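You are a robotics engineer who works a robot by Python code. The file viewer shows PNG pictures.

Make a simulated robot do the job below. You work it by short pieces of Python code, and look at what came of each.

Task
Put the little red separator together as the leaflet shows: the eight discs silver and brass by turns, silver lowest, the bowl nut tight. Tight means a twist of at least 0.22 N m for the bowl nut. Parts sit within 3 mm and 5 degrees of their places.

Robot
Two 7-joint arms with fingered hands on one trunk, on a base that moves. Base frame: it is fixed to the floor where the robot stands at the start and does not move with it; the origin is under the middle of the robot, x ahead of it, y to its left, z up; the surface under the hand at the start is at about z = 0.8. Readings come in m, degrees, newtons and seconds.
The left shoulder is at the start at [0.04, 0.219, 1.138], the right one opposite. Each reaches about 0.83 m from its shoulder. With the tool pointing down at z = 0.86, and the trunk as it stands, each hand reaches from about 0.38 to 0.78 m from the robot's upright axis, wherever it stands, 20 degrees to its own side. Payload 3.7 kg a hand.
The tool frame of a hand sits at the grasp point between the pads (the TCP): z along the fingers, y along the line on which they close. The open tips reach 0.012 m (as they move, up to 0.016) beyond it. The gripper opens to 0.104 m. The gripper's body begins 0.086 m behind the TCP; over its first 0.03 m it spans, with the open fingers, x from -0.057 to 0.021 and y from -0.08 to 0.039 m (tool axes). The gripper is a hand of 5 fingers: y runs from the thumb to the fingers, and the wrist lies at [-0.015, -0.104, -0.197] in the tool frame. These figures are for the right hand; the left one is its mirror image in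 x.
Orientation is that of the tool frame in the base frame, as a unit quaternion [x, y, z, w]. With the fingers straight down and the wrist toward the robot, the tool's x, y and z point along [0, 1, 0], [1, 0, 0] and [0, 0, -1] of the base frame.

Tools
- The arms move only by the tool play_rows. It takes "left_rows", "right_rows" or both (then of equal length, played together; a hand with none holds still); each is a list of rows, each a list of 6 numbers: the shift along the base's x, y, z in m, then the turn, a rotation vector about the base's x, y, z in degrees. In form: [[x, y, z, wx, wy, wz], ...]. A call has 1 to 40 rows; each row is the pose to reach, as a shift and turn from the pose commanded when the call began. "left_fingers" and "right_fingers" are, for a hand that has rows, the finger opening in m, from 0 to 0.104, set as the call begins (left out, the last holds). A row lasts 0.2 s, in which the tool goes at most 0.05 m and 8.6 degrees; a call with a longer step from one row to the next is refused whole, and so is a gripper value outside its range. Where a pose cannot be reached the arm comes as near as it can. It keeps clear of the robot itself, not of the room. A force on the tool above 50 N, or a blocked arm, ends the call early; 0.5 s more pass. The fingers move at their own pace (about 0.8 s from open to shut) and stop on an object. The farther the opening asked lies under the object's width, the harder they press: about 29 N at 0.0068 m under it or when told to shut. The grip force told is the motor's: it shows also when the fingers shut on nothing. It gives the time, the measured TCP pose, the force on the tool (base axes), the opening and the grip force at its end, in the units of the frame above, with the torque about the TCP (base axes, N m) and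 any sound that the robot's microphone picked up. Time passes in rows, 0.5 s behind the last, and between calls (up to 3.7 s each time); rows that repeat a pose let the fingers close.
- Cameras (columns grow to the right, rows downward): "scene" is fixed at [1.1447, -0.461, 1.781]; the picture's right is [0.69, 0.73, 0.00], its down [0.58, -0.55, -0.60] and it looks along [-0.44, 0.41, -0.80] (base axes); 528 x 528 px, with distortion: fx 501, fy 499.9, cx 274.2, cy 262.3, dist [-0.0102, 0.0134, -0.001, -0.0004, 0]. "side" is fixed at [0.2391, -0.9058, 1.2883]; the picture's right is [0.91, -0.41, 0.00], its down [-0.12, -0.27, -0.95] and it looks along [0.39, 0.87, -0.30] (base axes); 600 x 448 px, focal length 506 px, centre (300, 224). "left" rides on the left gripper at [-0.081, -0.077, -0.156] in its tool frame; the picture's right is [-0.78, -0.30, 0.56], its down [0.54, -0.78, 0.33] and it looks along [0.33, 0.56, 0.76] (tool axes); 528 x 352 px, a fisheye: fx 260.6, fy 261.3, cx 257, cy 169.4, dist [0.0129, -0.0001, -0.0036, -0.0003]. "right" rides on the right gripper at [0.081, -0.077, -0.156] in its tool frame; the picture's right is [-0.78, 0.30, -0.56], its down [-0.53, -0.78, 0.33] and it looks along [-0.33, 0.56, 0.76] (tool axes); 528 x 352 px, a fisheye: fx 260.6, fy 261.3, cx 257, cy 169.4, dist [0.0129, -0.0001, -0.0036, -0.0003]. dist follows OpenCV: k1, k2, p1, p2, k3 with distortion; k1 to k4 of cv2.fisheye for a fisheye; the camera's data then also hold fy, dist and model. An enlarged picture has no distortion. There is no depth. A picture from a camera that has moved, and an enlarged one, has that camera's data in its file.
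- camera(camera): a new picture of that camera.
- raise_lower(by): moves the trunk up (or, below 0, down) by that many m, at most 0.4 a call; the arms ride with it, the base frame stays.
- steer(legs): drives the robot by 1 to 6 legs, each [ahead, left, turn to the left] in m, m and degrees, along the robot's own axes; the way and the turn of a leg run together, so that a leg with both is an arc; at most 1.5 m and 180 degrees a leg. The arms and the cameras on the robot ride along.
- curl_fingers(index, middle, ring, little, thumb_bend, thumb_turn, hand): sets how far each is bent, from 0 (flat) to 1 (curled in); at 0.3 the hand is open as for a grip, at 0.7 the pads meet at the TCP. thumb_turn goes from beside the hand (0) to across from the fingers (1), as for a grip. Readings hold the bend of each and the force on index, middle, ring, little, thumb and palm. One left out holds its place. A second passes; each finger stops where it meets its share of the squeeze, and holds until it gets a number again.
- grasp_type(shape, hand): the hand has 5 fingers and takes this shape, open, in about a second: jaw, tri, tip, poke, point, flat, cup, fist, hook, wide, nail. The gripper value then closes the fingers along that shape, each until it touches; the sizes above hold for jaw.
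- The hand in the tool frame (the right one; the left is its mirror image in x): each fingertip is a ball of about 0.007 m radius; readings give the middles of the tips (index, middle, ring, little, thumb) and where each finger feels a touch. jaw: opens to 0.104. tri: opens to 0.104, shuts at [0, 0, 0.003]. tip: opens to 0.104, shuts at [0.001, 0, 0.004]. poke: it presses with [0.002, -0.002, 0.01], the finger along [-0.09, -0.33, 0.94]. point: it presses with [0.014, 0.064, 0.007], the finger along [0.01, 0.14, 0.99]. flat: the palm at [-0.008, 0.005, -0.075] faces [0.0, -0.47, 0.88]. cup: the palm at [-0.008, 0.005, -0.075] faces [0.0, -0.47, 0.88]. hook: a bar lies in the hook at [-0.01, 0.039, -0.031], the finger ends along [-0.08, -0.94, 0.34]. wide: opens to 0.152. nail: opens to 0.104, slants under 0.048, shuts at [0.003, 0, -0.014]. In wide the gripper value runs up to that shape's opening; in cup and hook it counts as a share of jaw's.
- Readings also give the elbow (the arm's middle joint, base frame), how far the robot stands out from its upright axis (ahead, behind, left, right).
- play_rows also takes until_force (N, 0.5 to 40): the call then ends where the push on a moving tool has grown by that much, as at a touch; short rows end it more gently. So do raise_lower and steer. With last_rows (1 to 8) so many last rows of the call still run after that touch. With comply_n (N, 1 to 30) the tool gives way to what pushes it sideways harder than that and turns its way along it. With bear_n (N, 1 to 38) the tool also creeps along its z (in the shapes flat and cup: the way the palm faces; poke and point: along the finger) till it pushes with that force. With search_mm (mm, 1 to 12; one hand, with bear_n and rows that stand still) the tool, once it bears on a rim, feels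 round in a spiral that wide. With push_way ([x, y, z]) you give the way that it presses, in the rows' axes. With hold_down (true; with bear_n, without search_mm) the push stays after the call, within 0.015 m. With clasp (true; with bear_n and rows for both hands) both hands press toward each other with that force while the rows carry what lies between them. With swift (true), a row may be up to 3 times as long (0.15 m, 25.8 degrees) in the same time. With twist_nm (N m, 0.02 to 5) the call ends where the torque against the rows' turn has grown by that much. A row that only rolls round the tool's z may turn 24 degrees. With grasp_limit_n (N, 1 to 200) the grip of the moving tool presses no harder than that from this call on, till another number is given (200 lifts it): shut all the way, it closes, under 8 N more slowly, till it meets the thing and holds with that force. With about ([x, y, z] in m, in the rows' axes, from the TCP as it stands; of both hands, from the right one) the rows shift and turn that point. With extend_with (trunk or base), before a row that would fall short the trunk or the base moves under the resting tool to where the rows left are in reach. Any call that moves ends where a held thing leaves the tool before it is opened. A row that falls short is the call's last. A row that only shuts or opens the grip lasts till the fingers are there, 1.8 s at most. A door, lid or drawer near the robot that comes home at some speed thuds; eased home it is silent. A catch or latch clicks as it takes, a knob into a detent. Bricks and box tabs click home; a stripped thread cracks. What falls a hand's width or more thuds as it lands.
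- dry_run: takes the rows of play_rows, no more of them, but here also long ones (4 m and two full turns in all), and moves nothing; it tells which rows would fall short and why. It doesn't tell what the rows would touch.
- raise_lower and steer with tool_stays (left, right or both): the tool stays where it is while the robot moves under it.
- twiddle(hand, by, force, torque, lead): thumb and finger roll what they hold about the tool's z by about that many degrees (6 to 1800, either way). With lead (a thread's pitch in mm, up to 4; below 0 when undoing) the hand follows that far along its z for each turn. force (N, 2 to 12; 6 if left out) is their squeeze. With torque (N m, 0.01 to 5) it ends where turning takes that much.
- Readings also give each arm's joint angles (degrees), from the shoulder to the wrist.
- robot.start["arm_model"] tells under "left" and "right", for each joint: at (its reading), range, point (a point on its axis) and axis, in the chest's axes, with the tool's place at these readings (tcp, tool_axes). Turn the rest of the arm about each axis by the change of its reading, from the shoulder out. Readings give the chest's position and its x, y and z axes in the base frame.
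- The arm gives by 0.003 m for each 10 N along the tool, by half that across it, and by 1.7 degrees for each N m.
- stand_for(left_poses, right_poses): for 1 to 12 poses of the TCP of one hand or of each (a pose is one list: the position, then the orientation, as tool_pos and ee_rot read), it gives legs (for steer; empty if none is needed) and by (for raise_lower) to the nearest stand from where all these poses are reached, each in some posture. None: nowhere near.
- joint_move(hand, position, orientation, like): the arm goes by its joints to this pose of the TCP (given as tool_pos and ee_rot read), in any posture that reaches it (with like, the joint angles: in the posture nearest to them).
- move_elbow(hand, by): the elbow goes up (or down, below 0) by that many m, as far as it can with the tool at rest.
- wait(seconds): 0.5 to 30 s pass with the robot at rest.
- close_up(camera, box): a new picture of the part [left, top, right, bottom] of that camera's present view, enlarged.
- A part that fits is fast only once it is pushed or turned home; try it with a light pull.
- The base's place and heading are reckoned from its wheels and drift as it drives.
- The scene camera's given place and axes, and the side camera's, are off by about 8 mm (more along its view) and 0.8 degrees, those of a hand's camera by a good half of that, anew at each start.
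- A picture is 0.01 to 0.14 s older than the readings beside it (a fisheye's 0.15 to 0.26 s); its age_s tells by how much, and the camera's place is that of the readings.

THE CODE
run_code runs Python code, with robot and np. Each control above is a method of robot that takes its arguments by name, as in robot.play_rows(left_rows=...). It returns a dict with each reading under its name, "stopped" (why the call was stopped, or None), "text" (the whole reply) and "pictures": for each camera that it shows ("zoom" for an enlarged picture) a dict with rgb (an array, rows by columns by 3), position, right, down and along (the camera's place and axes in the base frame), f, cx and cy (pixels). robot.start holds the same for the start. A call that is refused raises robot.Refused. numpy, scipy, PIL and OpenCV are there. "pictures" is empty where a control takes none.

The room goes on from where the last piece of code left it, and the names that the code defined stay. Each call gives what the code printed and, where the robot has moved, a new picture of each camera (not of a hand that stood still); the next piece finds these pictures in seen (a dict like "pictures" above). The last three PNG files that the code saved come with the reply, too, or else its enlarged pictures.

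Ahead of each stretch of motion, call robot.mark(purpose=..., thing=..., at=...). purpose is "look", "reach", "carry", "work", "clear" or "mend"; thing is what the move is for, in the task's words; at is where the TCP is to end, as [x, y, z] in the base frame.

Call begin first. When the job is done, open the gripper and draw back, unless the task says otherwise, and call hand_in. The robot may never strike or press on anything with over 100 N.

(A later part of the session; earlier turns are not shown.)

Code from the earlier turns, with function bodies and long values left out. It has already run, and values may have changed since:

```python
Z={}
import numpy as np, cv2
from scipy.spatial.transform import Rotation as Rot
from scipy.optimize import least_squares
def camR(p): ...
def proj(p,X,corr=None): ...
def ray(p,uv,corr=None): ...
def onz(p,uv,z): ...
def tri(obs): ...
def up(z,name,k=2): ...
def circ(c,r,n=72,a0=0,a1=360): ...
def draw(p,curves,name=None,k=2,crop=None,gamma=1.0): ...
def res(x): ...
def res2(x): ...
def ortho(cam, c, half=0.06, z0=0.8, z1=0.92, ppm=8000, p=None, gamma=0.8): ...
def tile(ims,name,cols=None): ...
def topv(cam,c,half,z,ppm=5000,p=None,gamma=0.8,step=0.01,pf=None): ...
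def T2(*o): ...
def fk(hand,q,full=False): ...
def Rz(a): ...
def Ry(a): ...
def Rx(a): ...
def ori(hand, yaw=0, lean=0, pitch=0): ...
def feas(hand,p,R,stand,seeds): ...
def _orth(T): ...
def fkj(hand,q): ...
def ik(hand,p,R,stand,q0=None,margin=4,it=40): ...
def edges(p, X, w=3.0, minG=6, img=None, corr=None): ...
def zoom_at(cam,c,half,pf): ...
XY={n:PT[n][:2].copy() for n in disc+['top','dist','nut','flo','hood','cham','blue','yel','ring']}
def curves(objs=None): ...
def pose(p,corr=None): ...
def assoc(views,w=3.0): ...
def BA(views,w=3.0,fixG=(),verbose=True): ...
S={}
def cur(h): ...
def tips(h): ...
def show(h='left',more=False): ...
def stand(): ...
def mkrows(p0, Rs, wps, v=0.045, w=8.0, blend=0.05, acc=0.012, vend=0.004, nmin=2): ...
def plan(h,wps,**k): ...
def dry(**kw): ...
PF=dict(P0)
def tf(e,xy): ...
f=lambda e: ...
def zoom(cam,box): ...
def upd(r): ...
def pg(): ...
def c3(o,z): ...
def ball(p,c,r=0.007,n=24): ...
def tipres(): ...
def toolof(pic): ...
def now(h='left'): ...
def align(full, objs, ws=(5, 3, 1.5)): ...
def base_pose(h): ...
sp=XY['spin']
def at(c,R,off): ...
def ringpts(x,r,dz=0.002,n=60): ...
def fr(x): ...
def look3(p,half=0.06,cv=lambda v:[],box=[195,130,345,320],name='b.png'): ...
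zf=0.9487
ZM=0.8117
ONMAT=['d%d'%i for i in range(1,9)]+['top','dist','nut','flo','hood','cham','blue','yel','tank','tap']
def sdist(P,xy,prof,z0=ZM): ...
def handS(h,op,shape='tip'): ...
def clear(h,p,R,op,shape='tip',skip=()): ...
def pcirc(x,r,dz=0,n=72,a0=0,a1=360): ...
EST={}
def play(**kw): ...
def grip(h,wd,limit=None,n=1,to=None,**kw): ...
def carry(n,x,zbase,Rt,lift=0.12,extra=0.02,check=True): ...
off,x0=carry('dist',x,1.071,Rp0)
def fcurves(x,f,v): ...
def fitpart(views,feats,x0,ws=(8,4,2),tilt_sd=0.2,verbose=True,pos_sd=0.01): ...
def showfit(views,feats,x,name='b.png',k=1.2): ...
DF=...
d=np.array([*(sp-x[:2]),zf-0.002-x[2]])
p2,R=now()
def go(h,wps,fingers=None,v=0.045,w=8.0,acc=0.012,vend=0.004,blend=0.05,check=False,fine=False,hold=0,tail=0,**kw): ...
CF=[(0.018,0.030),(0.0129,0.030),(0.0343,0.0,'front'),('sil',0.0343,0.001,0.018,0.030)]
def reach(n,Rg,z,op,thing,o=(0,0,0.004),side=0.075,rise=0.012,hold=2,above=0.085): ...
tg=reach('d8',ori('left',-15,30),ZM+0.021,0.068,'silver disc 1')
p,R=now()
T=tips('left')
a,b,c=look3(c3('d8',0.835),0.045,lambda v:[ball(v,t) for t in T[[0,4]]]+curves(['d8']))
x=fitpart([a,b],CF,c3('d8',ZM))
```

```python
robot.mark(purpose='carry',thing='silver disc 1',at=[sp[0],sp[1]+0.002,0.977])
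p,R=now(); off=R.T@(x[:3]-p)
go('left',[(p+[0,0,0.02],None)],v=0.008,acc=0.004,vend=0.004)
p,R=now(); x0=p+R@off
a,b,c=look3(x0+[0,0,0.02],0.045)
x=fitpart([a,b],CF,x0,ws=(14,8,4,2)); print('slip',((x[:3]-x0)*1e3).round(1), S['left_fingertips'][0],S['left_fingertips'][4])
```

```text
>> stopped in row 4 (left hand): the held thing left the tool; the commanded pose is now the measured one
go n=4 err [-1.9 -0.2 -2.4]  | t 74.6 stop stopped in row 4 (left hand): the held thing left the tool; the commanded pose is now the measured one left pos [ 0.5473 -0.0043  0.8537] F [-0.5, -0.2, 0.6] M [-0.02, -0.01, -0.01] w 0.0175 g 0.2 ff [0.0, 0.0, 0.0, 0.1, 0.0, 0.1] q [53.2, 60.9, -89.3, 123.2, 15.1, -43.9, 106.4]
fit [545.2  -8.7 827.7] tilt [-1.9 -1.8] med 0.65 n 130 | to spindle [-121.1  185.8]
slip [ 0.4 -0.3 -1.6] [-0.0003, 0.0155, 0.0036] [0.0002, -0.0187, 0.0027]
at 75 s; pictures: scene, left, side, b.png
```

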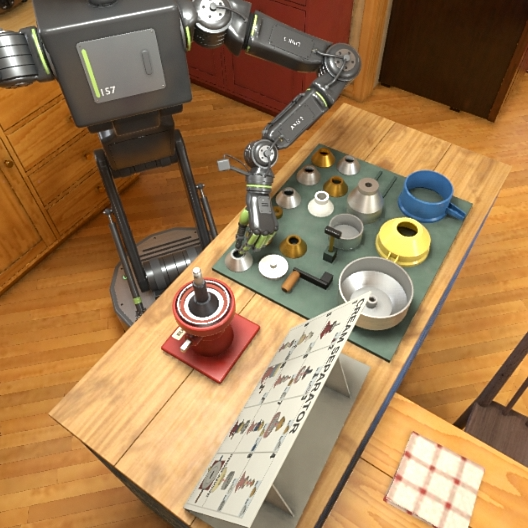

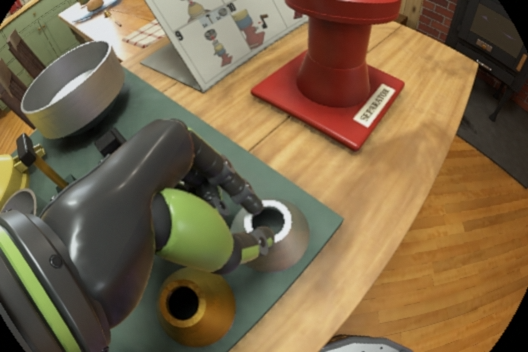

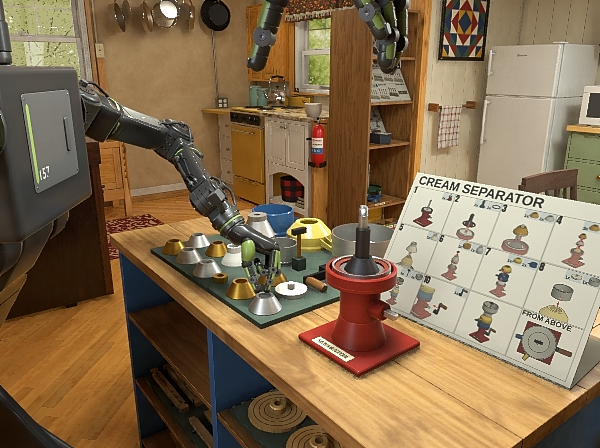

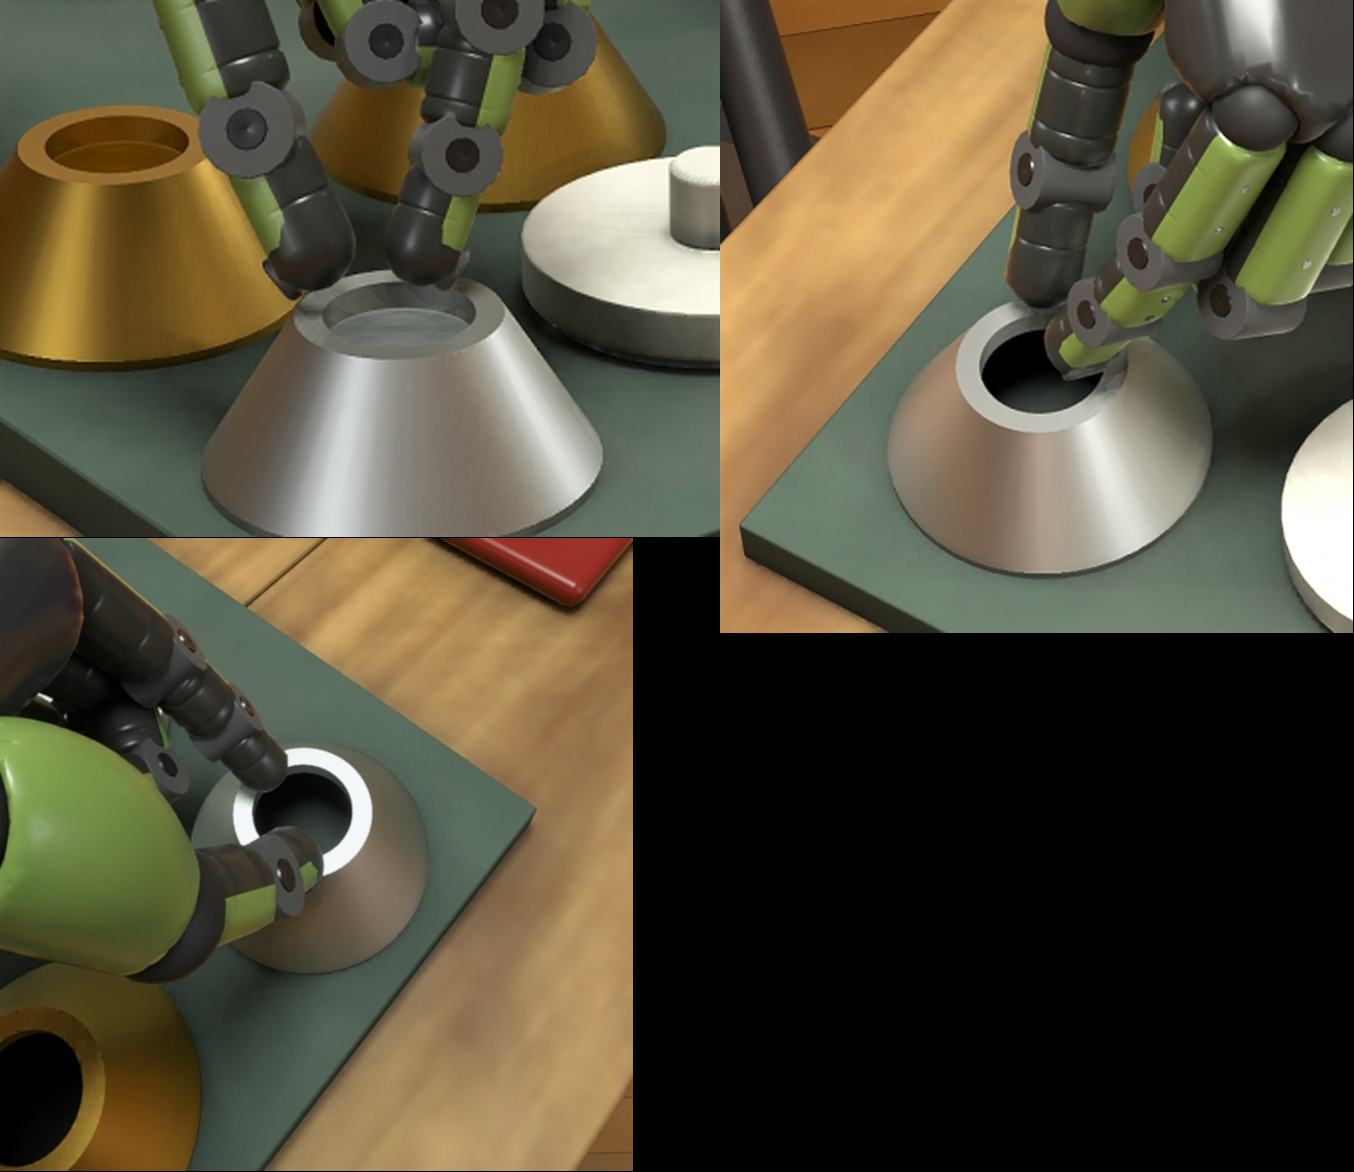

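```python
for k,v in S.items():
    if k not in('text','arm_model') and not k.startswith('right'): print(k,v)
x=fitpart([a,b],CF,c3('d8',ZM),ws=(14,8,4,2))
p,R=now(); a=zoom_at('side',p-[0,0,0.003],0.028,PF['side']); b=zoom_at('scene',p,0.03,PF['scene']); T=tips('left')
tile([draw(v,[ball(v,t) for t in T[[0,4]]],k=k,gamma=0.6) for v,k in[(a,1.3),(b,1.4)]],'a.png')
```

```text
stopped stopped in row 4 (left hand): the held thing left the tool; the commanded pose is now the measured one
t 74.6
left_tool_pos [np.float64(0.5471814815205055), np.float64(-0.004337828718423118), np.float64(0.8536817135366528)]
left_ee_rot [np.float64(0.7666699985271336), np.float64(0.5879109014786209), np.float64(-0.20476311187617754), np.float64(0.1570030359444822)]
left_ft_force [-0.5, -0.2, 0.6]
left_moment [-0.02, -0.01, -0.01]
left_width 0.0175
left_grasp_force 0.2
left_shape tip
left_bend [0.62, 0.93, 0.95, 0.96, 0.62, 1.0]
left_finger forces [0.0, 0.0, 0.0, 0.1, 0.0, 0.1]
left_fingertips [[-0.0003, 0.0155, 0.0036], [0.0079, -0.0043, -0.0476], [0.0253, -0.0067, -0.0557], [0.036, -0.0084, -0.0613], [0.0002, -0.0187, 0.0027]]
left_joint angles [53.2, 60.9, -89.3, 123.2, 15.1, -43.9, 106.4]
left_elbow [0.4497, 0.4115, 1.1088]
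trunk travel left (down, up) [-0.447, 0.024]
robot x, y, heading [0.1061, 0.0245, -21.4]
stands out [0.57, 0.309, 0.55, 0.541]
chest position [0.1091, 0.0205, 1.21]
chest axes [[0.9306, -0.3661, -0.0018], [0.3661, 0.9306, 0.0003], [0.0016, -0.001, 1.0]]
left joints allow a turn about the tool's z of [340.0, -110.0]
left_mean force [0.16, 0.32, 0.86]
left_touch [[0.0003, 0.0234, 0.0069], None, None, None, [0.0006, -0.0245, 0.0061]]
stopped in row 4 (left hand) the held thing left the tool; the commanded pose is now the measured one
fit [549.6 -10.5 812.4] tilt [-1.  -2.6] med 0.64 n 161 | to spindle [-116.7  184. ]
at 75 s; pictures: a.png
```

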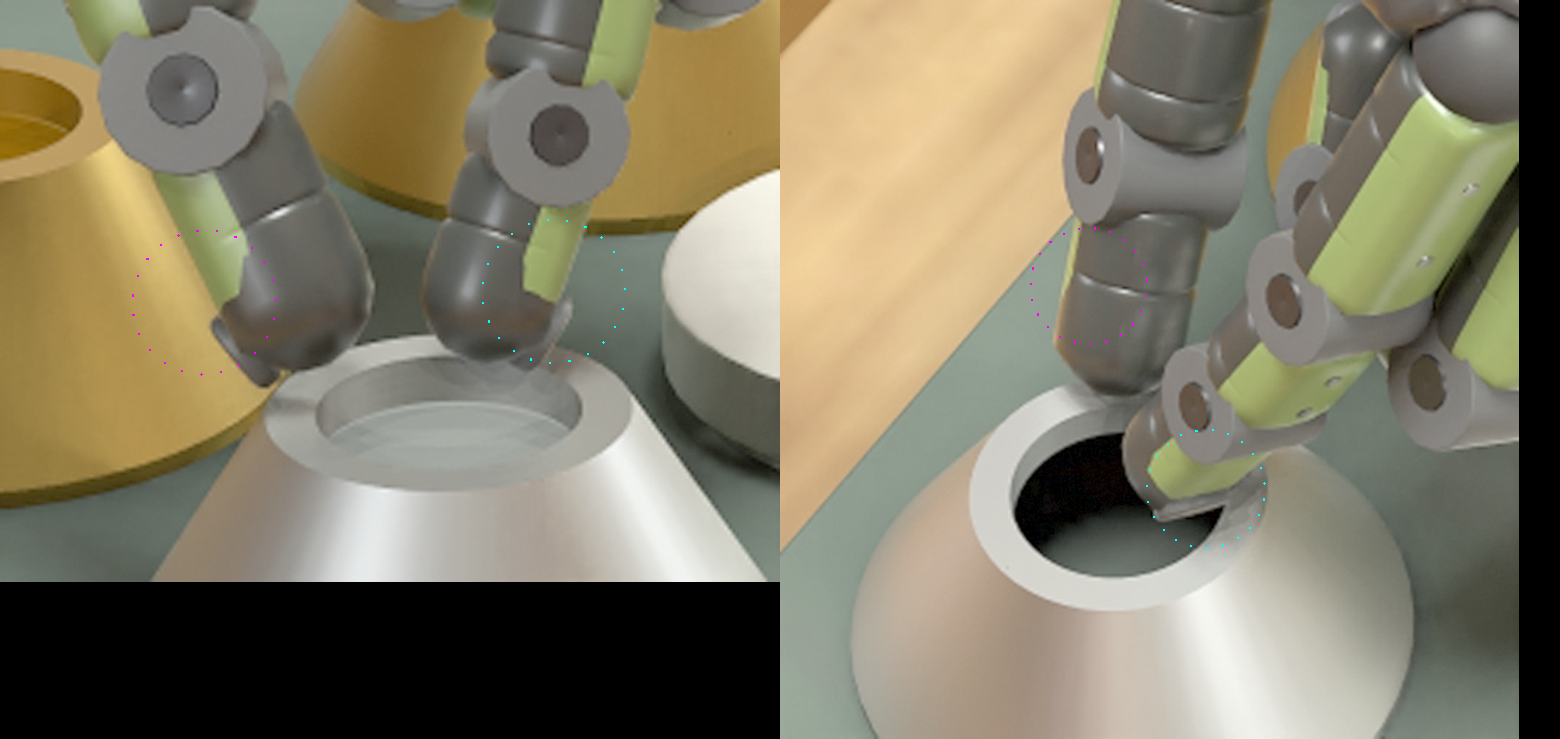

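```python
_upd1=upd
def upd(r):
    for k in list(S):
        if k.endswith(('mean force','touch')): S.pop(k)
    return _upd1(r)
def show(h='left',more=False):
    p,R=cur(h)
    print('t',S['t'],'stop',S.get('stopped'),h,'pos',p.round(4),'F',S[h+'_ft_force'],'Fmean',S.get(h+'_mean force'),'M',S[h+'_moment'],'w',S[h+'_width'],'g',S[h+'_grasp_force'],'ff',S[h+'_finger forces'],'q',[round(q) for q in S[h+'_joint angles']],('touch %s'%S[h+'_touch'] if h+'_touch' in S else ''))
    if more: print('  tips',S[h+'_fingertips'],'bend',S[h+'_bend'],'R',R.round(3).tolist(),'elbow',S[h+'_elbow'],'chest',S['chest position'])
def locate(n,feats,z=ZM,half=0.045,ws=(14,8,4,2),tilt_sd=0.01,dz=0.02):
    vs=[zoom_at(k,c3(n,z+dz),half,PF[k]) for k in('side','scene')]
    x=fitpart(vs,feats,c3(n,z),ws=ws,tilt_sd=tilt_sd); return x,vs
x,vs=locate('d8',CF); showfit(vs,CF,x,'a.png'); XY['d8']=x[:2].copy()
```

```text
fit [549.6 -10.5 812.3] tilt [-1.4 -2.1] med 0.69 n 177 | to spindle [-116.7  184. ]
at 75 s; pictures: a.png
```

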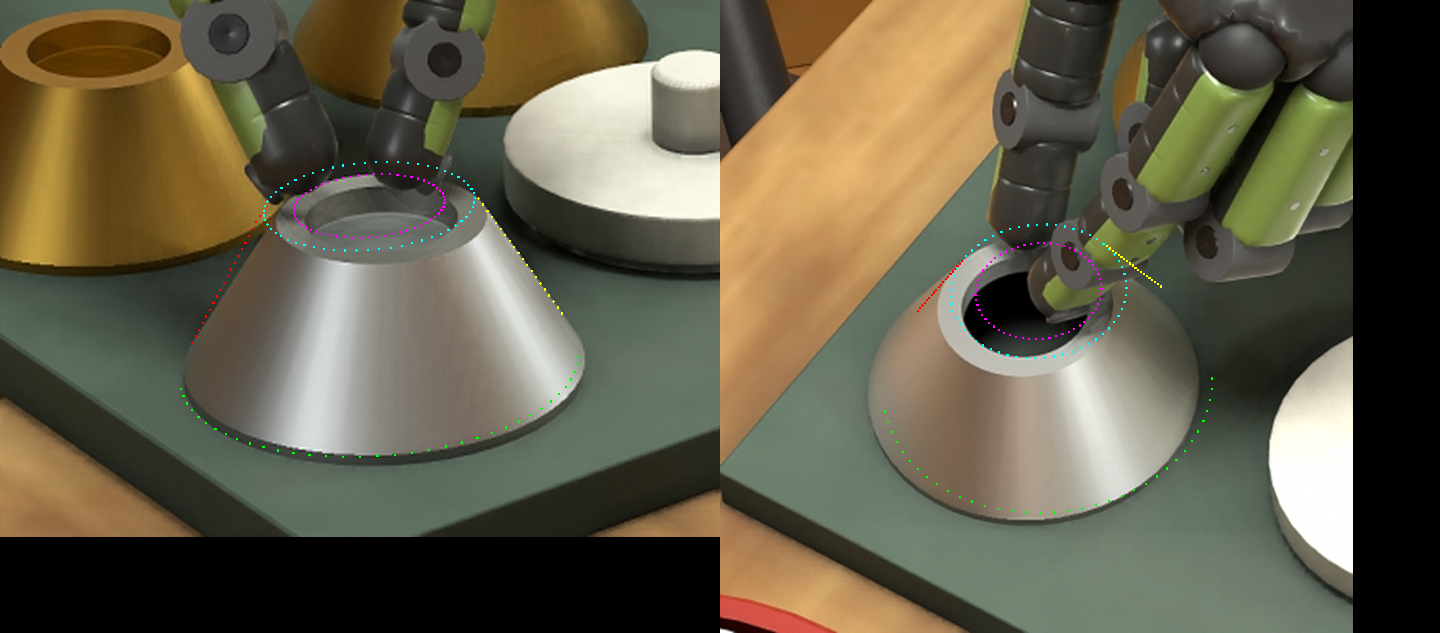

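```python
def gradimg(v):
    if '_gr' not in v:
        g=cv2.GaussianBlur(np.sqrt(v['rgb'].astype(np.float32)+4)*16,(0,0),1.6)
        v['_gr']=(cv2.Sobel(g,cv2.CV_32F,1,0)/8,cv2.Sobel(g,cv2.CV_32F,0,1)/8)
    return v['_gr']
def coarse(views,feats,x0,rng=(0.012,0.012,0.0),step=0.0006,tilts=((0,0),)):
    best=(-1,None); x0=np.array(list(x0)+[0]*(5-len(x0)),float)
    ax=[np.arange(-r,r+1e-9,step) if r>0 else np.zeros(1) for r in rng]; D=np.stack(np.meshgrid(*ax,indexing='ij'),-1).reshape(-1,3)
    for tl in tilts:
        x=x0.copy(); x[3:]+=np.radians(tl); sc=np.zeros(len(D))
        for v in views:
            gx,gy=gradimg(v); X=[c_ for f in feats for c_ in fcurves(x,f,v)]; uv=[proj(v,c_) for c_ in X]
            T=np.concatenate([np.gradient(u,axis=0) for u in uv]); T/=np.linalg.norm(T,axis=1,keepdims=True); uv=np.concatenate(uv); H,W=gx.shape[:2]
            c0=x[:3]+[0,0,0.015]; J=np.array([(proj(v,c0+1e-3*e)-proj(v,c0))/1e-3 for e in np.eye(3)]); sh=D@J
            ii=np.clip(np.round(uv[None,::2,1]+sh[:,1:2]).astype(int),0,H-1); jj=np.clip(np.round(uv[None,::2,0]+sh[:,0:1]).astype(int),0,W-1)
            gn=np.linalg.norm(gx[ii,jj]*T[None,::2,1,None]-gy[ii,jj]*T[None,::2,0,None],axis=2); gt=np.linalg.norm(gx[ii,jj]*T[None,::2,0,None]+gy[ii,jj]*T[None,::2,1,None],axis=2)
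            sc+=np.clip(gn-gt,0,8).mean(1)
        k=sc.argmax()
        if sc[k]>best[0]: y=x.copy(); y[:3]+=D[k]; best=(sc[k],y)
    return best[1]
CF=[(0.018,0.030),(0.0129,0.030),(0.0343,0.0,'front'),('sil',0.0343,0.0012,0.018,0.030)]
def locate(n,feats,z=ZM,half=0.045,tilt_sd=0.01,dz=0.02,rng=(0.012,0.012,0)):
    vs=[zoom_at(k,c3(n,z+dz),half,PF[k]) for k in('side','scene')]
    x=fitpart(vs,feats,coarse(vs,feats,c3(n,z),rng),ws=(4,2),tilt_sd=tilt_sd); return x,vs
x,vs=locate('d8',CF); showfit(vs,CF,x,'a.png',1.0); XY['d8']=x[:2].copy()
```

```text
fit [548.7 -13.8 811.6] tilt [0.4 0.9] med 0.59 n 328 | to spindle [-117.6  180.7]
at 75 s; pictures: a.png
```

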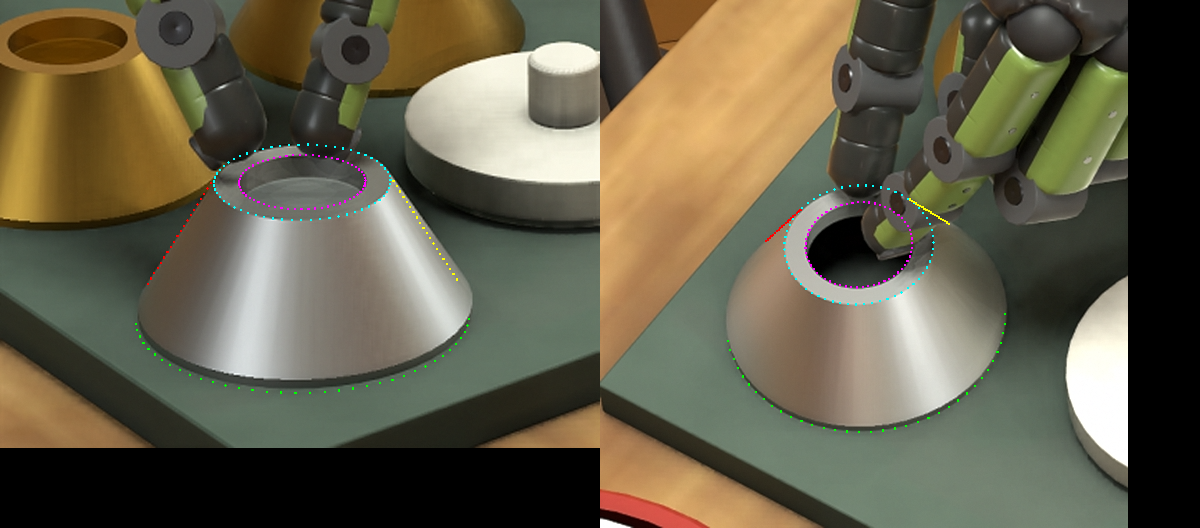

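```python
CF=[(0.018,0.030),(0.0129,0.030),(0.0343,0.0009,'front'),(0.0343,0.0026,'front'),('sil',0.0343,0.0026,0.018,0.030)]
x=fitpart(vs,CF,x,ws=(3,2)); XY['d8']=x[:2].copy()
Rg=ori('left',-15,30); tg=at(c3('d8',ZM+0.0185),Rg,np.array([0,0,0.004]))
robot.mark(purpose='mend',thing='silver disc 1',at=tg.tolist())
p,R=now()
go('left',[(np.r_[tg[:2],p[2]-0.002],Rg,0.004),(tg,Rg)],fingers=0.072,hold=2,v=0.008,acc=0.004,vend=0.003,tail=3,grasp_limit_n=200)
T=tips('left'); print(((T[[0,4]]-c3('d8',ZM))*1e3).round(1))
grip('left',0.0,limit=14,n=4)
T=tips('left'); print(((T[[0,4]]-c3('d8',ZM))*1e3).round(1))
r=upd(robot.wait(seconds=0.6)); now(); show(); T=tips('left'); print(((T[[0,4]]-c3('d8',ZM))*1e3).round(1))
a,b,c=look3(c3('d8',0.835),0.045,lambda v:[ball(v,t) for t in T[[0,4]]]+curves(['d8']))
```

```text
fit [549.1 -14.  811.7] tilt [0.  0.2] med 0.41 n 427 | to spindle [-117.2  180.4]
go n=10 err [1.3 0.8 0.8] [ 0.  -0.1 -0. ] | t 77.8 stop None left pos [ 0.5509 -0.0113  0.8345] F [-0.8, 0.5, 0.4] Fmean [0.0, 0.12, 0.19] M [-0.02, 0.01, -0.01] w 0.0747 g 0.1 ff [0.1, 0.0, 0.1, 0.1, 0.0, 0.1] q [51, 58, -89, 120, 12, -43, 107] 
[[ 42.2 -10.   19. ]
 [-41.7  12.5  20.1]]
t 79.9 stop None left pos [ 0.5511 -0.0118  0.8346] F [0.6, 0.8, 1.5] Fmean [0.08, 0.03, 0.6] M [-0.01, -0.03, 0.04] w 0.0447 g 4.7 ff [4.7, 0.1, 0.0, 0.0, 4.4, 0.0] q [51, 58, -89, 120, 12, -43, 107] touch [[0.0003, 0.0222, 0.0067], None, None, None, [0.0002, -0.028, 0.0061]]
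  tips [0.0, 0.0271, 0.004] [0.0084, -0.0039, -0.0514] [0.0001, -0.0326, 0.0026]
[[ 27.6  -6.8  19.5]
 [-29.8   9.5  20.6]]
t 80.5 stop None left pos [ 0.551  -0.0118  0.8346] F [0.0, 0.3, 2.1] Fmean [0.74, 0.28, 1.84] M [0.04, 0.01, 0.02] w 0.0447 g 5.6 ff [4.7, 0.1, 0.0, 0.0, 4.5, 0.0] q [51, 58, -89, 120, 12, -43, 107] touch [[0.0002, 0.0216, 0.0062], None, None, None, [0.0001, -0.0282, 0.0065]]
[[ 27.6  -6.7  19.5]
 [-29.9   9.6  20.5]]
at 81 s; pictures: scene, left, side, b.png
```

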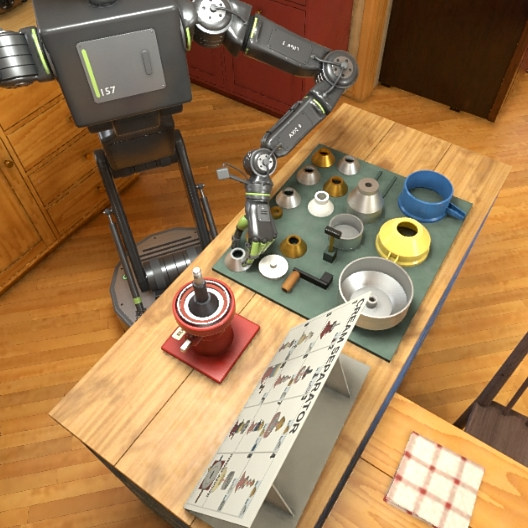

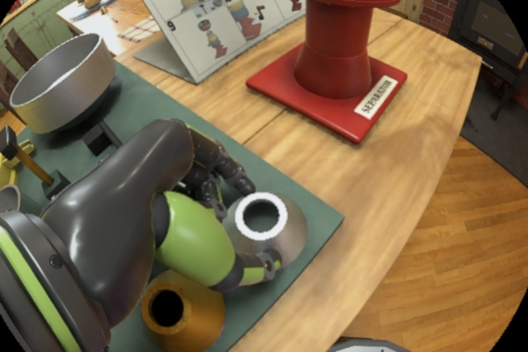

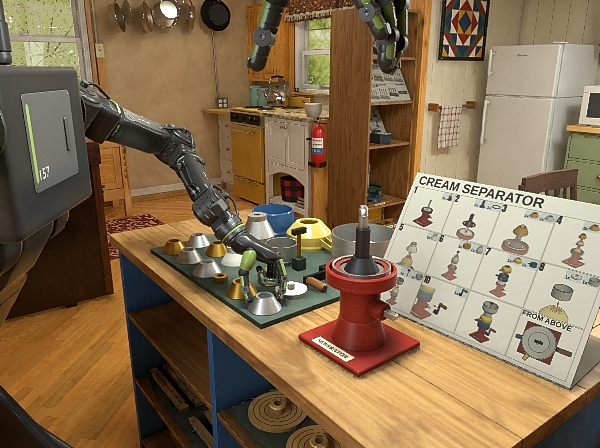

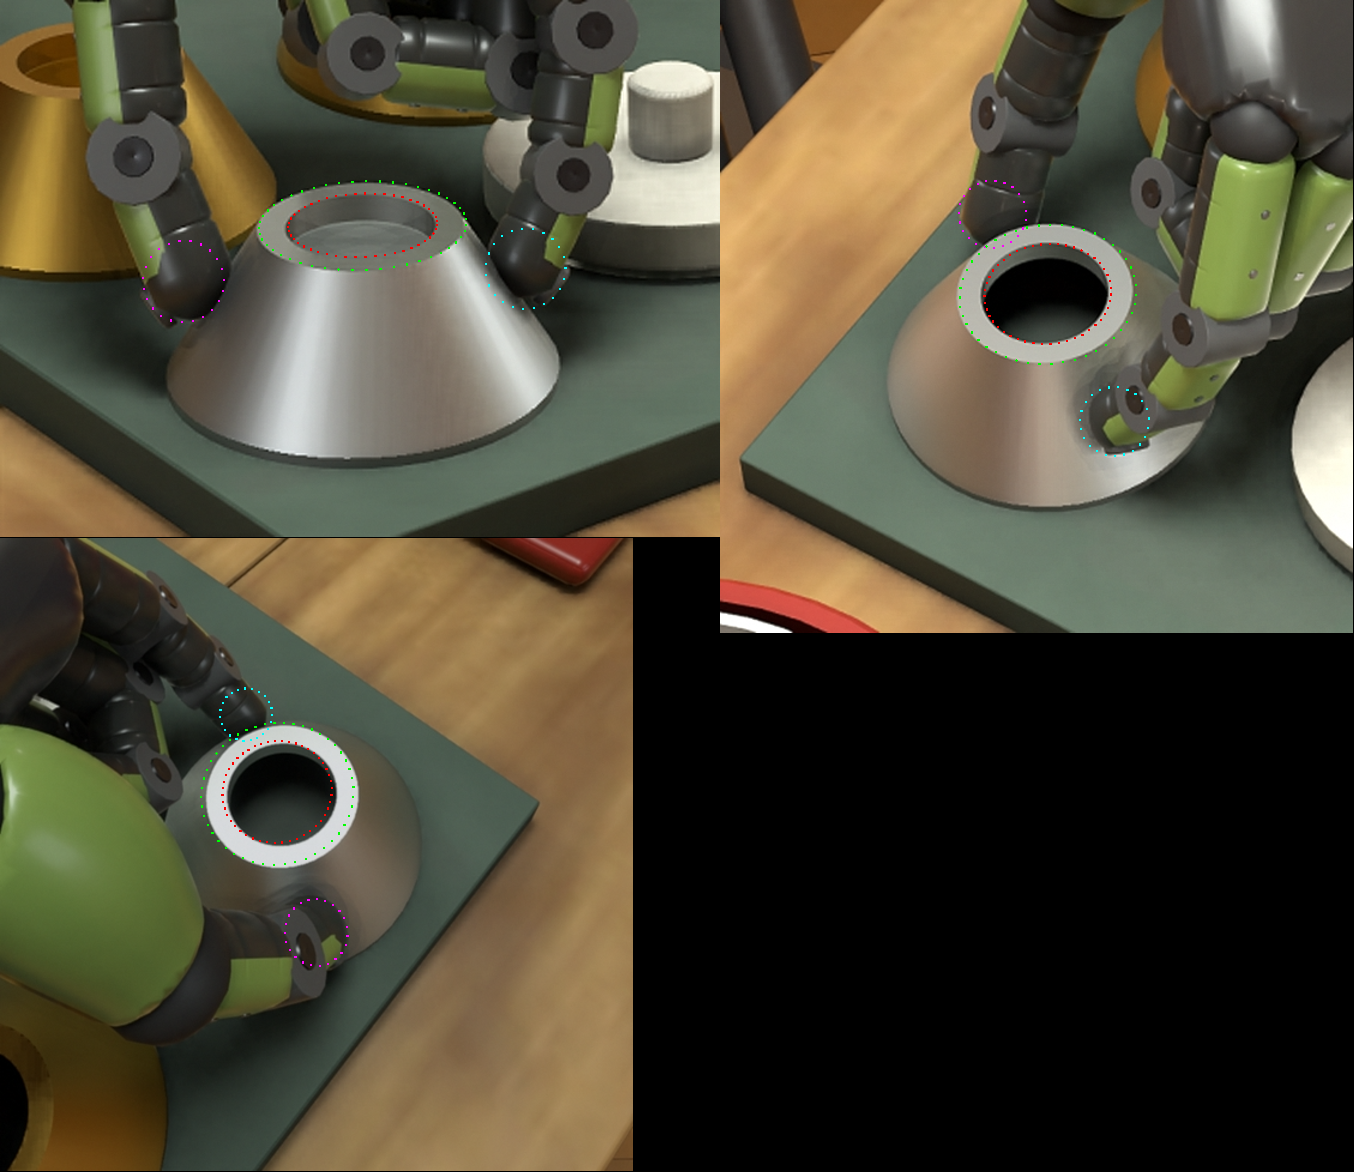

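```python
play(left_rows=[[0,0,0.001*i,0,0,0] for i in (1,2,3,4,4,4,4,4)]); now(); show(); T=tips('left'); print(((T[[0,4]]-c3('d8',ZM))*1e3).round(1))
x,vs=locate('d8',CF,tilt_sd=0.2,rng=(0.004,0.004,0.004))
a,b,c=look3(c3('d8',0.835),0.045,lambda v:[ball(v,t) for t in T[[0,4]]]+curves(['d8']))
```

```text
t 82.2 stop None left pos [ 0.5506 -0.0126  0.8397] F [-0.5, 0.3, 2.3] Fmean [-0.12, 0.62, 1.85] M [0.0, 0.02, 0.0] w 0.0375 g 5.3 ff [3.7, 0.0, 0.0, 0.0, 4.0, 0.1] q [51, 58, -89, 120, 13, -43, 107] touch [[-0.0001, 0.0194, 0.0069], None, None, None, [0.0005, -0.0251, 0.0065]]
[[ 24.2  -6.4  24.3]
 [-27.6   7.7  25.9]]
fit [547.3 -16.5 811.7] tilt [0.  0.2] med 0.33 n 457 | to spindle [-119.   177.9]
at 82 s; pictures: scene, left, side, b.png
```

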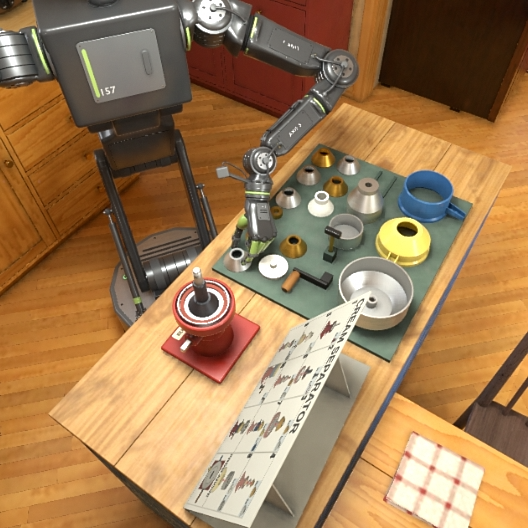

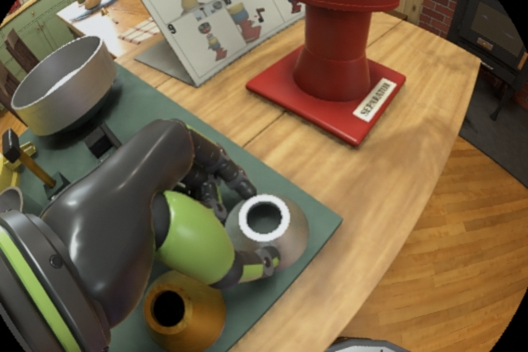

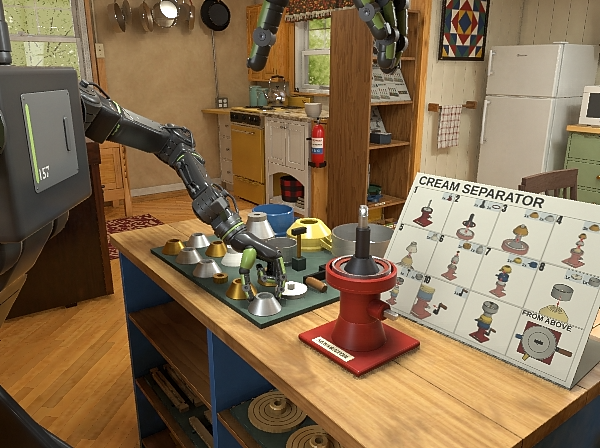

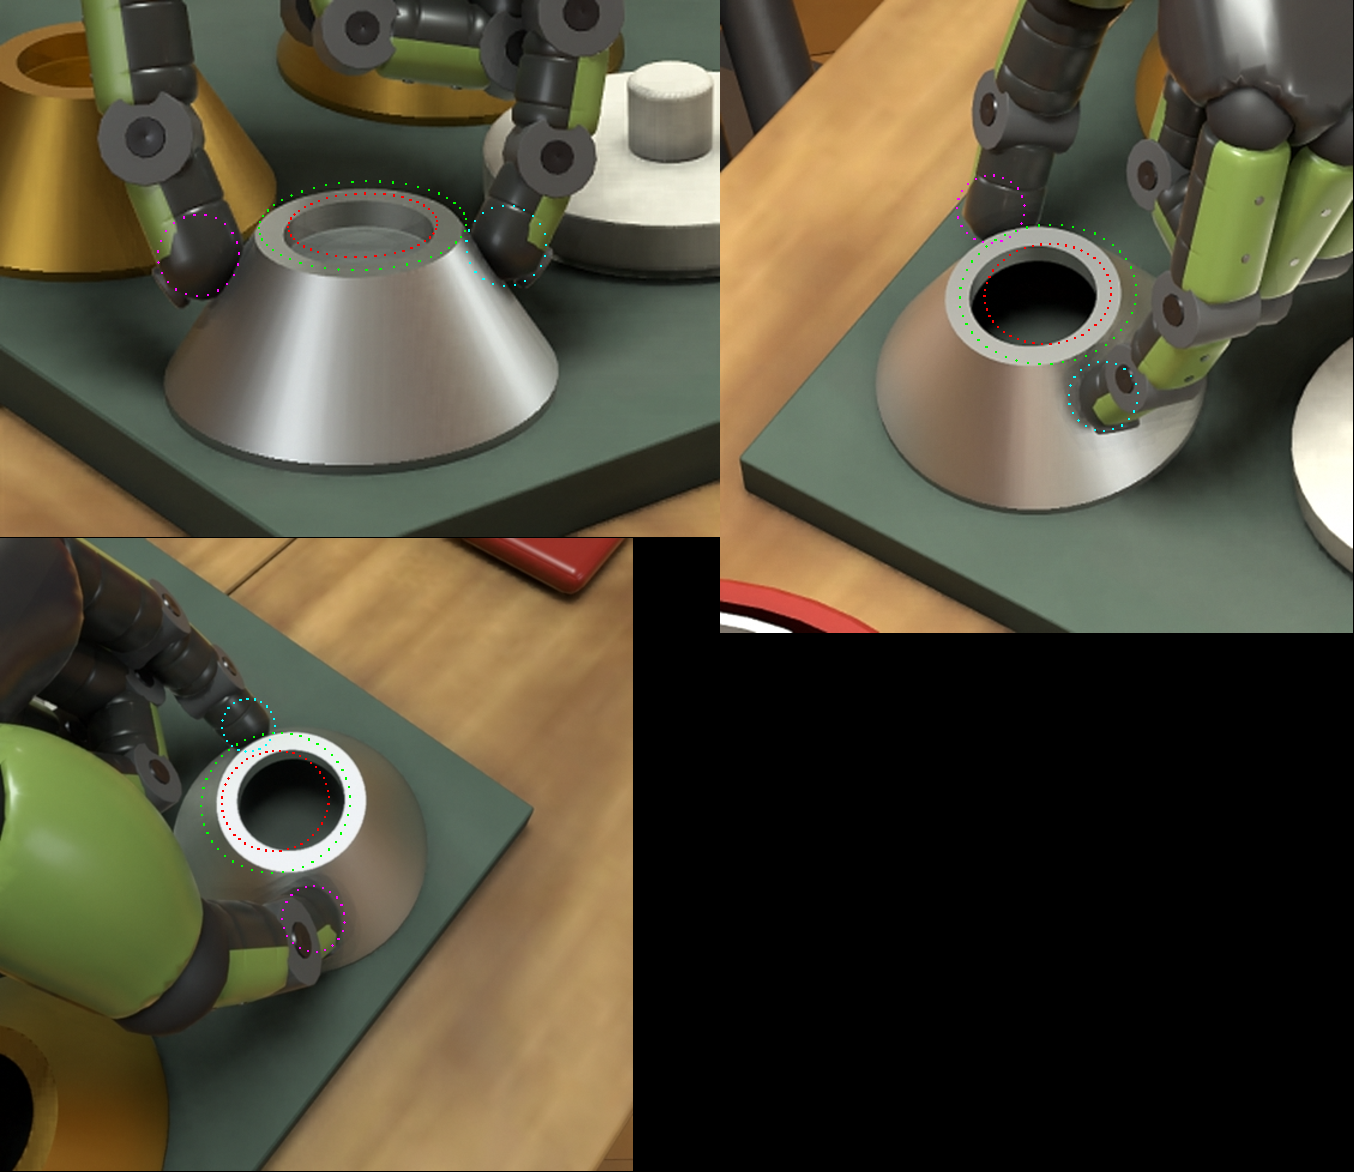

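```python
XY['d8']=x[:2].copy()
def linefit(views,P0_,P1_,w=6):
    X=np.linspace(P0_,P1_,80); return [(v,)+edges(v,X,w,minG=3) for v in views],X
v1_=zoom('side',[225,290,285,335]); v2_=zoom('scene',[200,235,260,295]); v3_=zoom('side',[140,235,200,280]); v4_=zoom('scene',[295,130,355,190])
m2=tri([(Z['S3'],(504/2,146/2)),(Z['D3'],(26/2,655/2))]); m1=tri([(Z['S1'],(646/2,53/2)),(Z['D1'],(7/2,461/2))]); print(m1.round(4),m2.round(4))
cv=[np.linspace(m1,m2,200),np.linspace(m1,m2,200)-[0,0,0.012],np.array([m2,m2-[0,0,0.012],m1,m1-[0,0,0.012]])]
tile([draw(v,cv,k=1.3,gamma=0.7) for v in(v1_,v2_,v3_,v4_)],'a.png',2)
```

```text
[0.38   0.4454 0.8113] [ 0.5205 -0.0746  0.8114]
at 82 s; pictures: a.png
```

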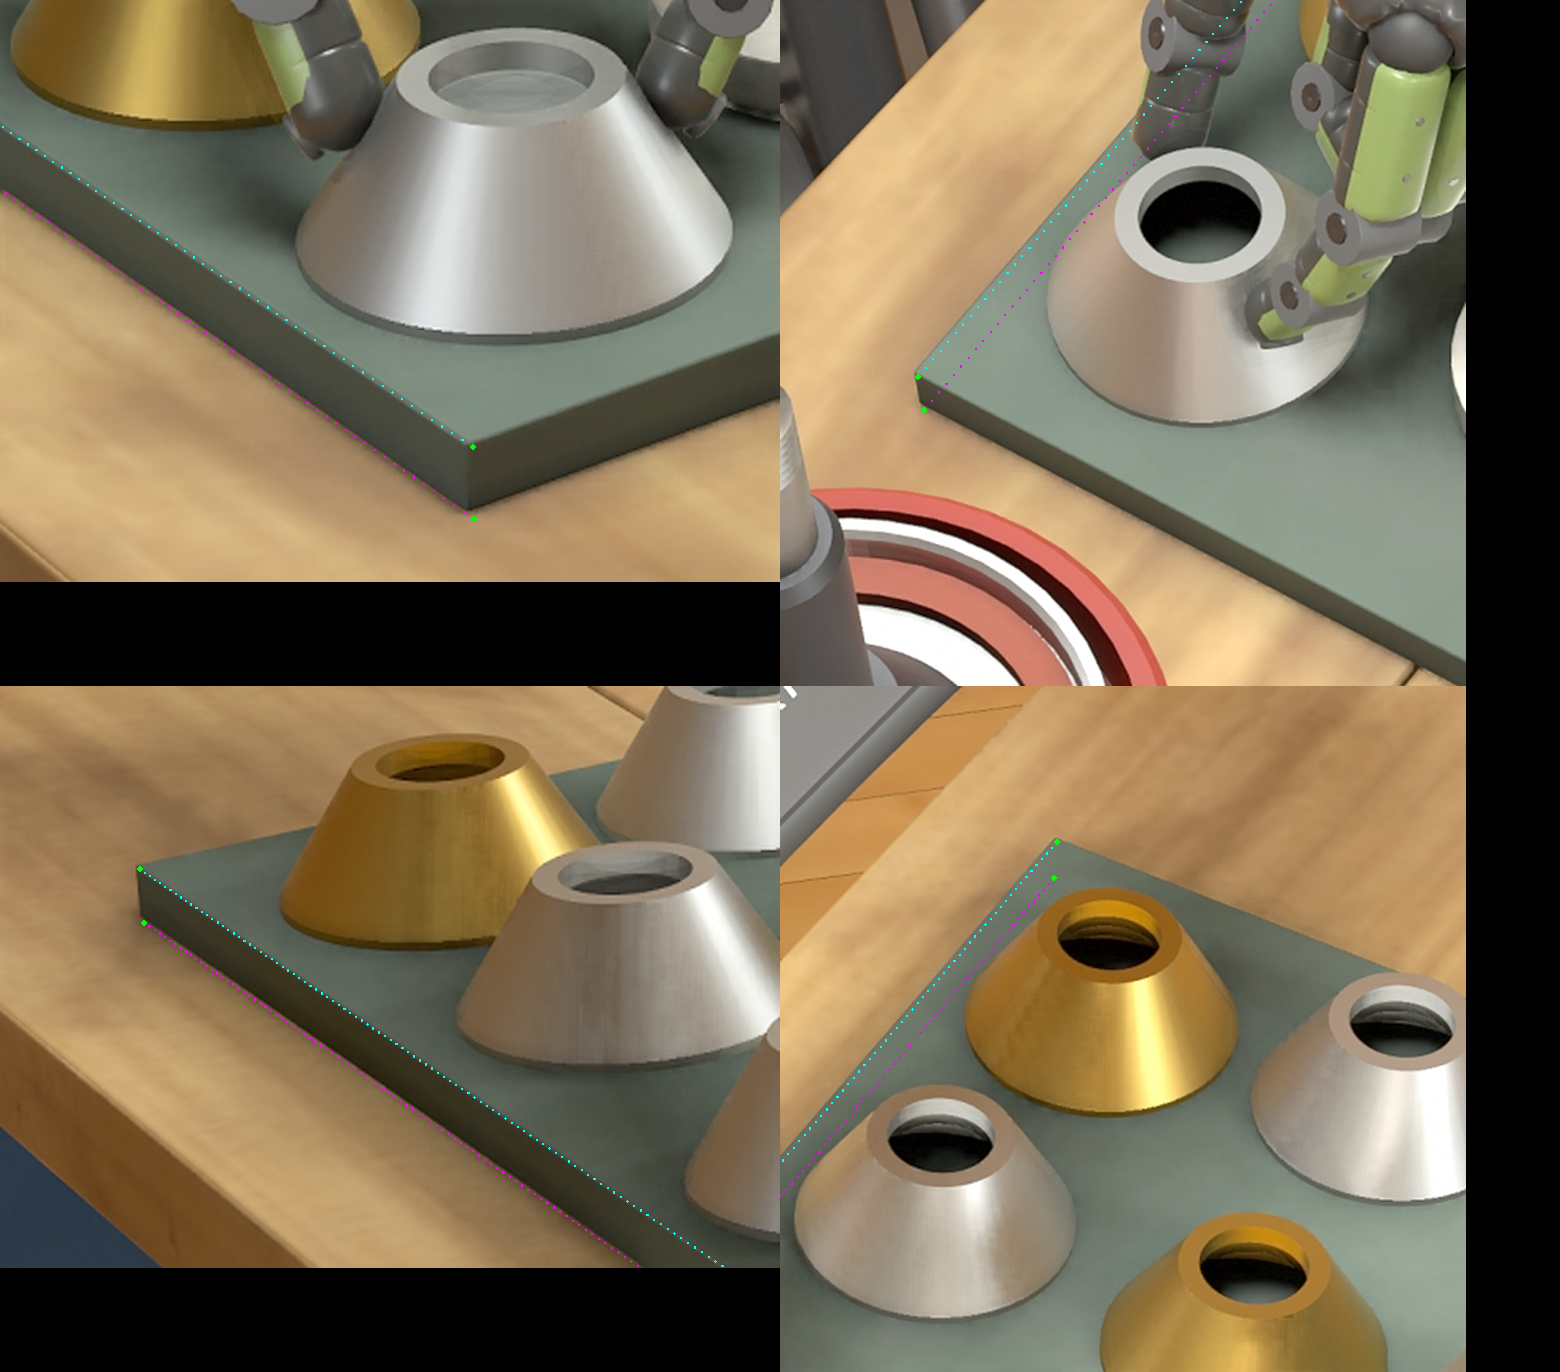

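```python
ZM=0.8117; ZT=0.8006; MY=15.1
nx=np.array([np.cos(np.radians(MY)),np.sin(np.radians(MY)),0]); ny=np.array([-nx[1],nx[0],0]); E0=np.array([0.5200,-0.0746,0])
def mat(xy): d=np.r_[xy[:2],0]-E0; return np.array([d@nx,d@ny])
for n in ONMAT: print(n,(mat(XY[n])*1e3).round(0),end='; ')
print()
st=stand()
def rob(P,st): return (Rz(st[2]).T@(np.array(P)-[st[0],st[1],0]))
for n in ['d8','d6','d5','d3','d1']:
    for yaw in (15,-5,-20):
        Rg=ori('left',yaw,0,27); c=E0+nx*0.025+ny*mat(XY[n])[1]; tg=c-Rz(yaw)@[0.009,0,0]+[0,0,ZM+0.017]
        p,R=now(); 
        rows=mkrows(p,R,[(p+[0,0,0.08],R),(tg+[0,0,0.08],Rg),(tg,Rg)])
        t=robot.dry_run(left_rows=rows)['text'].split('\n')[0]
        q,ep,er,P=ik('left',tg,Rg,st,S['left_joint angles'],it=80)
        print(n,yaw,t[:200],'| wrist',rob(P[5],st).round(2),q.round().astype(int).tolist(),round(ep*1e3+er,1))
```

```text
d1 [ 44. 482.]; d2 [120. 491.]; d3 [ 44. 397.]; d4 [129. 397.]; d5 [ 41. 292.]; d6 [ 44. 142.]; d7 [136. 157.]; d8 [41. 49.]; top [129. 312.]; nut [ 41. 229.]; flo [129.  75.]; hood [231. 359.]; cham [231. 249.]; blue [356. 464.]; yel [364. 303.]; tank [374.  99.]; tap [231. 175.]; 
d8 15 every row is in reach | wrist [0.25 0.01 0.96] [18, 16, -67, 109, -43, -110, 87] 0.0
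d8 -5 every row is in reach | wrist [0.22 0.08 0.96] [42, 31, -96, 119, -23, -105, 104] 0.0
d8 -20 every row is in reach | wrist [0.22 0.13 0.96] [41, 41, -97, 124, -27, -87, 99] 0.0
d6 15 every row is in reach | wrist [0.19 0.09 0.96] [10, 31, -68, 124, -44, -111, 91] 0.0
d6 -5 left hand would fall short: row 8 (row 8: joint 4 at its end (1 is at the shoulder); short by 0.006 m and 2.0 degrees; another posture of the arm reaches the last pose; with extend_with the robot look | wrist [0.17 0.15 0.96] [33, 47, -97, 131, -33, -102, 106] 0.1
d6 -20 left hand would fall short: row 8 (row 8: joint 4 at its end (1 is at the shoulder); short by 0.019 m and 7.0 degrees; another posture of the arm reaches the last pose; with extend_with the robot look | wrist [0.16 0.2  0.96] [32, 58, -97, 133, -38, -81, 103] 0.0
d5 15 left hand would fall short: row 6, 7, 8, 9, 10, 11, 12, 13, 14, 15 (row 6: joint 4 at its end (1 is at the shoulder); short by 0.007 m and 2.0 degrees; another posture of the arm reaches the last pose | wrist [0.1  0.21 0.96] [12, 62, -88, 137, -40, -111, 118] 0.0
d5 -5 left hand would fall short: row 6, 7, 8, 9, 10, 11, 12, 13, 14 (row 6: joint 4 at its end (1 is at the shoulder); short by 0.015 m and 3.0 degrees; another posture of the arm reaches the last pose; wi | wrist [0.08 0.27 0.96] [18, 75, -101, 137, -51, -90, 122] 0.2
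d5 -20 left hand would fall short: row 6, 7, 8, 9, 10, 11, 12, 13 (row 6: joint 4 at its end (1 is at the shoulder); short by 0.006 m and 1.0 degrees; another posture of the arm reaches the last pose; with e | wrist [0.07 0.32 0.96] [18, 84, -101, 134, -62, -71, 126] 0.0
d3 15 left hand would fall short: row 6, 7, 8, 9, 10, 11, 12, 13, 14, 15, 16 (row 6: joint 4 at its end (1 is at the shoulder); short by 0.016 m and 3.0 degrees; another posture of the arm reaches the last  | wrist [0.04 0.29 0.96] [12, 80, -102, 136, -46, -103, 138] 0.0
d3 -5 left hand would fall short: row 6, 7, 8, 9, 10, 11, 12, 13, 14, 15, 16 (row 6: joint 4 at its end (1 is at the shoulder); short by 0.008 m and 1.0 degrees; another posture of the arm reaches the last  | wrist [0.01 0.36 0.96] [13, 89, -108, 131, -65, -85, 142] 0.1
d3 -20 left hand would fall short: row 7, 8, 9, 10, 11, 12, 13, 14 (row 7: joint 4 at its end (1 is at the shoulder); short by 0.04 m and 4.0 degrees; another posture of the arm reaches the last pose; with e | wrist [0.01 0.41 0.96] [16, 95, -111, 125, -79, -72, 148] 0.0
d1 15 left hand would fall short: row 6, 7, 8, 9, 10, 11, 12, 13, 14, 15, 16, 17, 18 (row 6: joint 4 at its end (1 is at the shoulder); short by 0.008 m and 1.0 degrees; another posture of the arm reaches t | wrist [-0.01  0.36  0.96] [10, 90, -111, 130, -53, -97, 154] 0.0
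d1 -5 left hand would fall short: row 7, 8, 9, 10, 11, 12, 13, 14, 15, 16, 17, 18 (row 7: joint 4 at its end (1 is at the shoulder); short by 0.042 m and 4.0 degrees; another posture of the arm reaches the  | wrist [-0.04  0.42  0.96] [15, 96, -120, 121, -74, -84, 158] 0.0
d1 -20 left hand would fall short: row 7, 8, 9, 10, 11, 12, 13, 14 (row 7: joint 4 at its end (1 is at the shoulder); short by 0.023 m and 2.0 degrees; another posture of the arm reaches the last pose; with  | wrist [-0.04  0.47  0.96] [22, 99, -124, 114, -90, -76, 164] 0.0
at 82 s; pictures: scene, side
```

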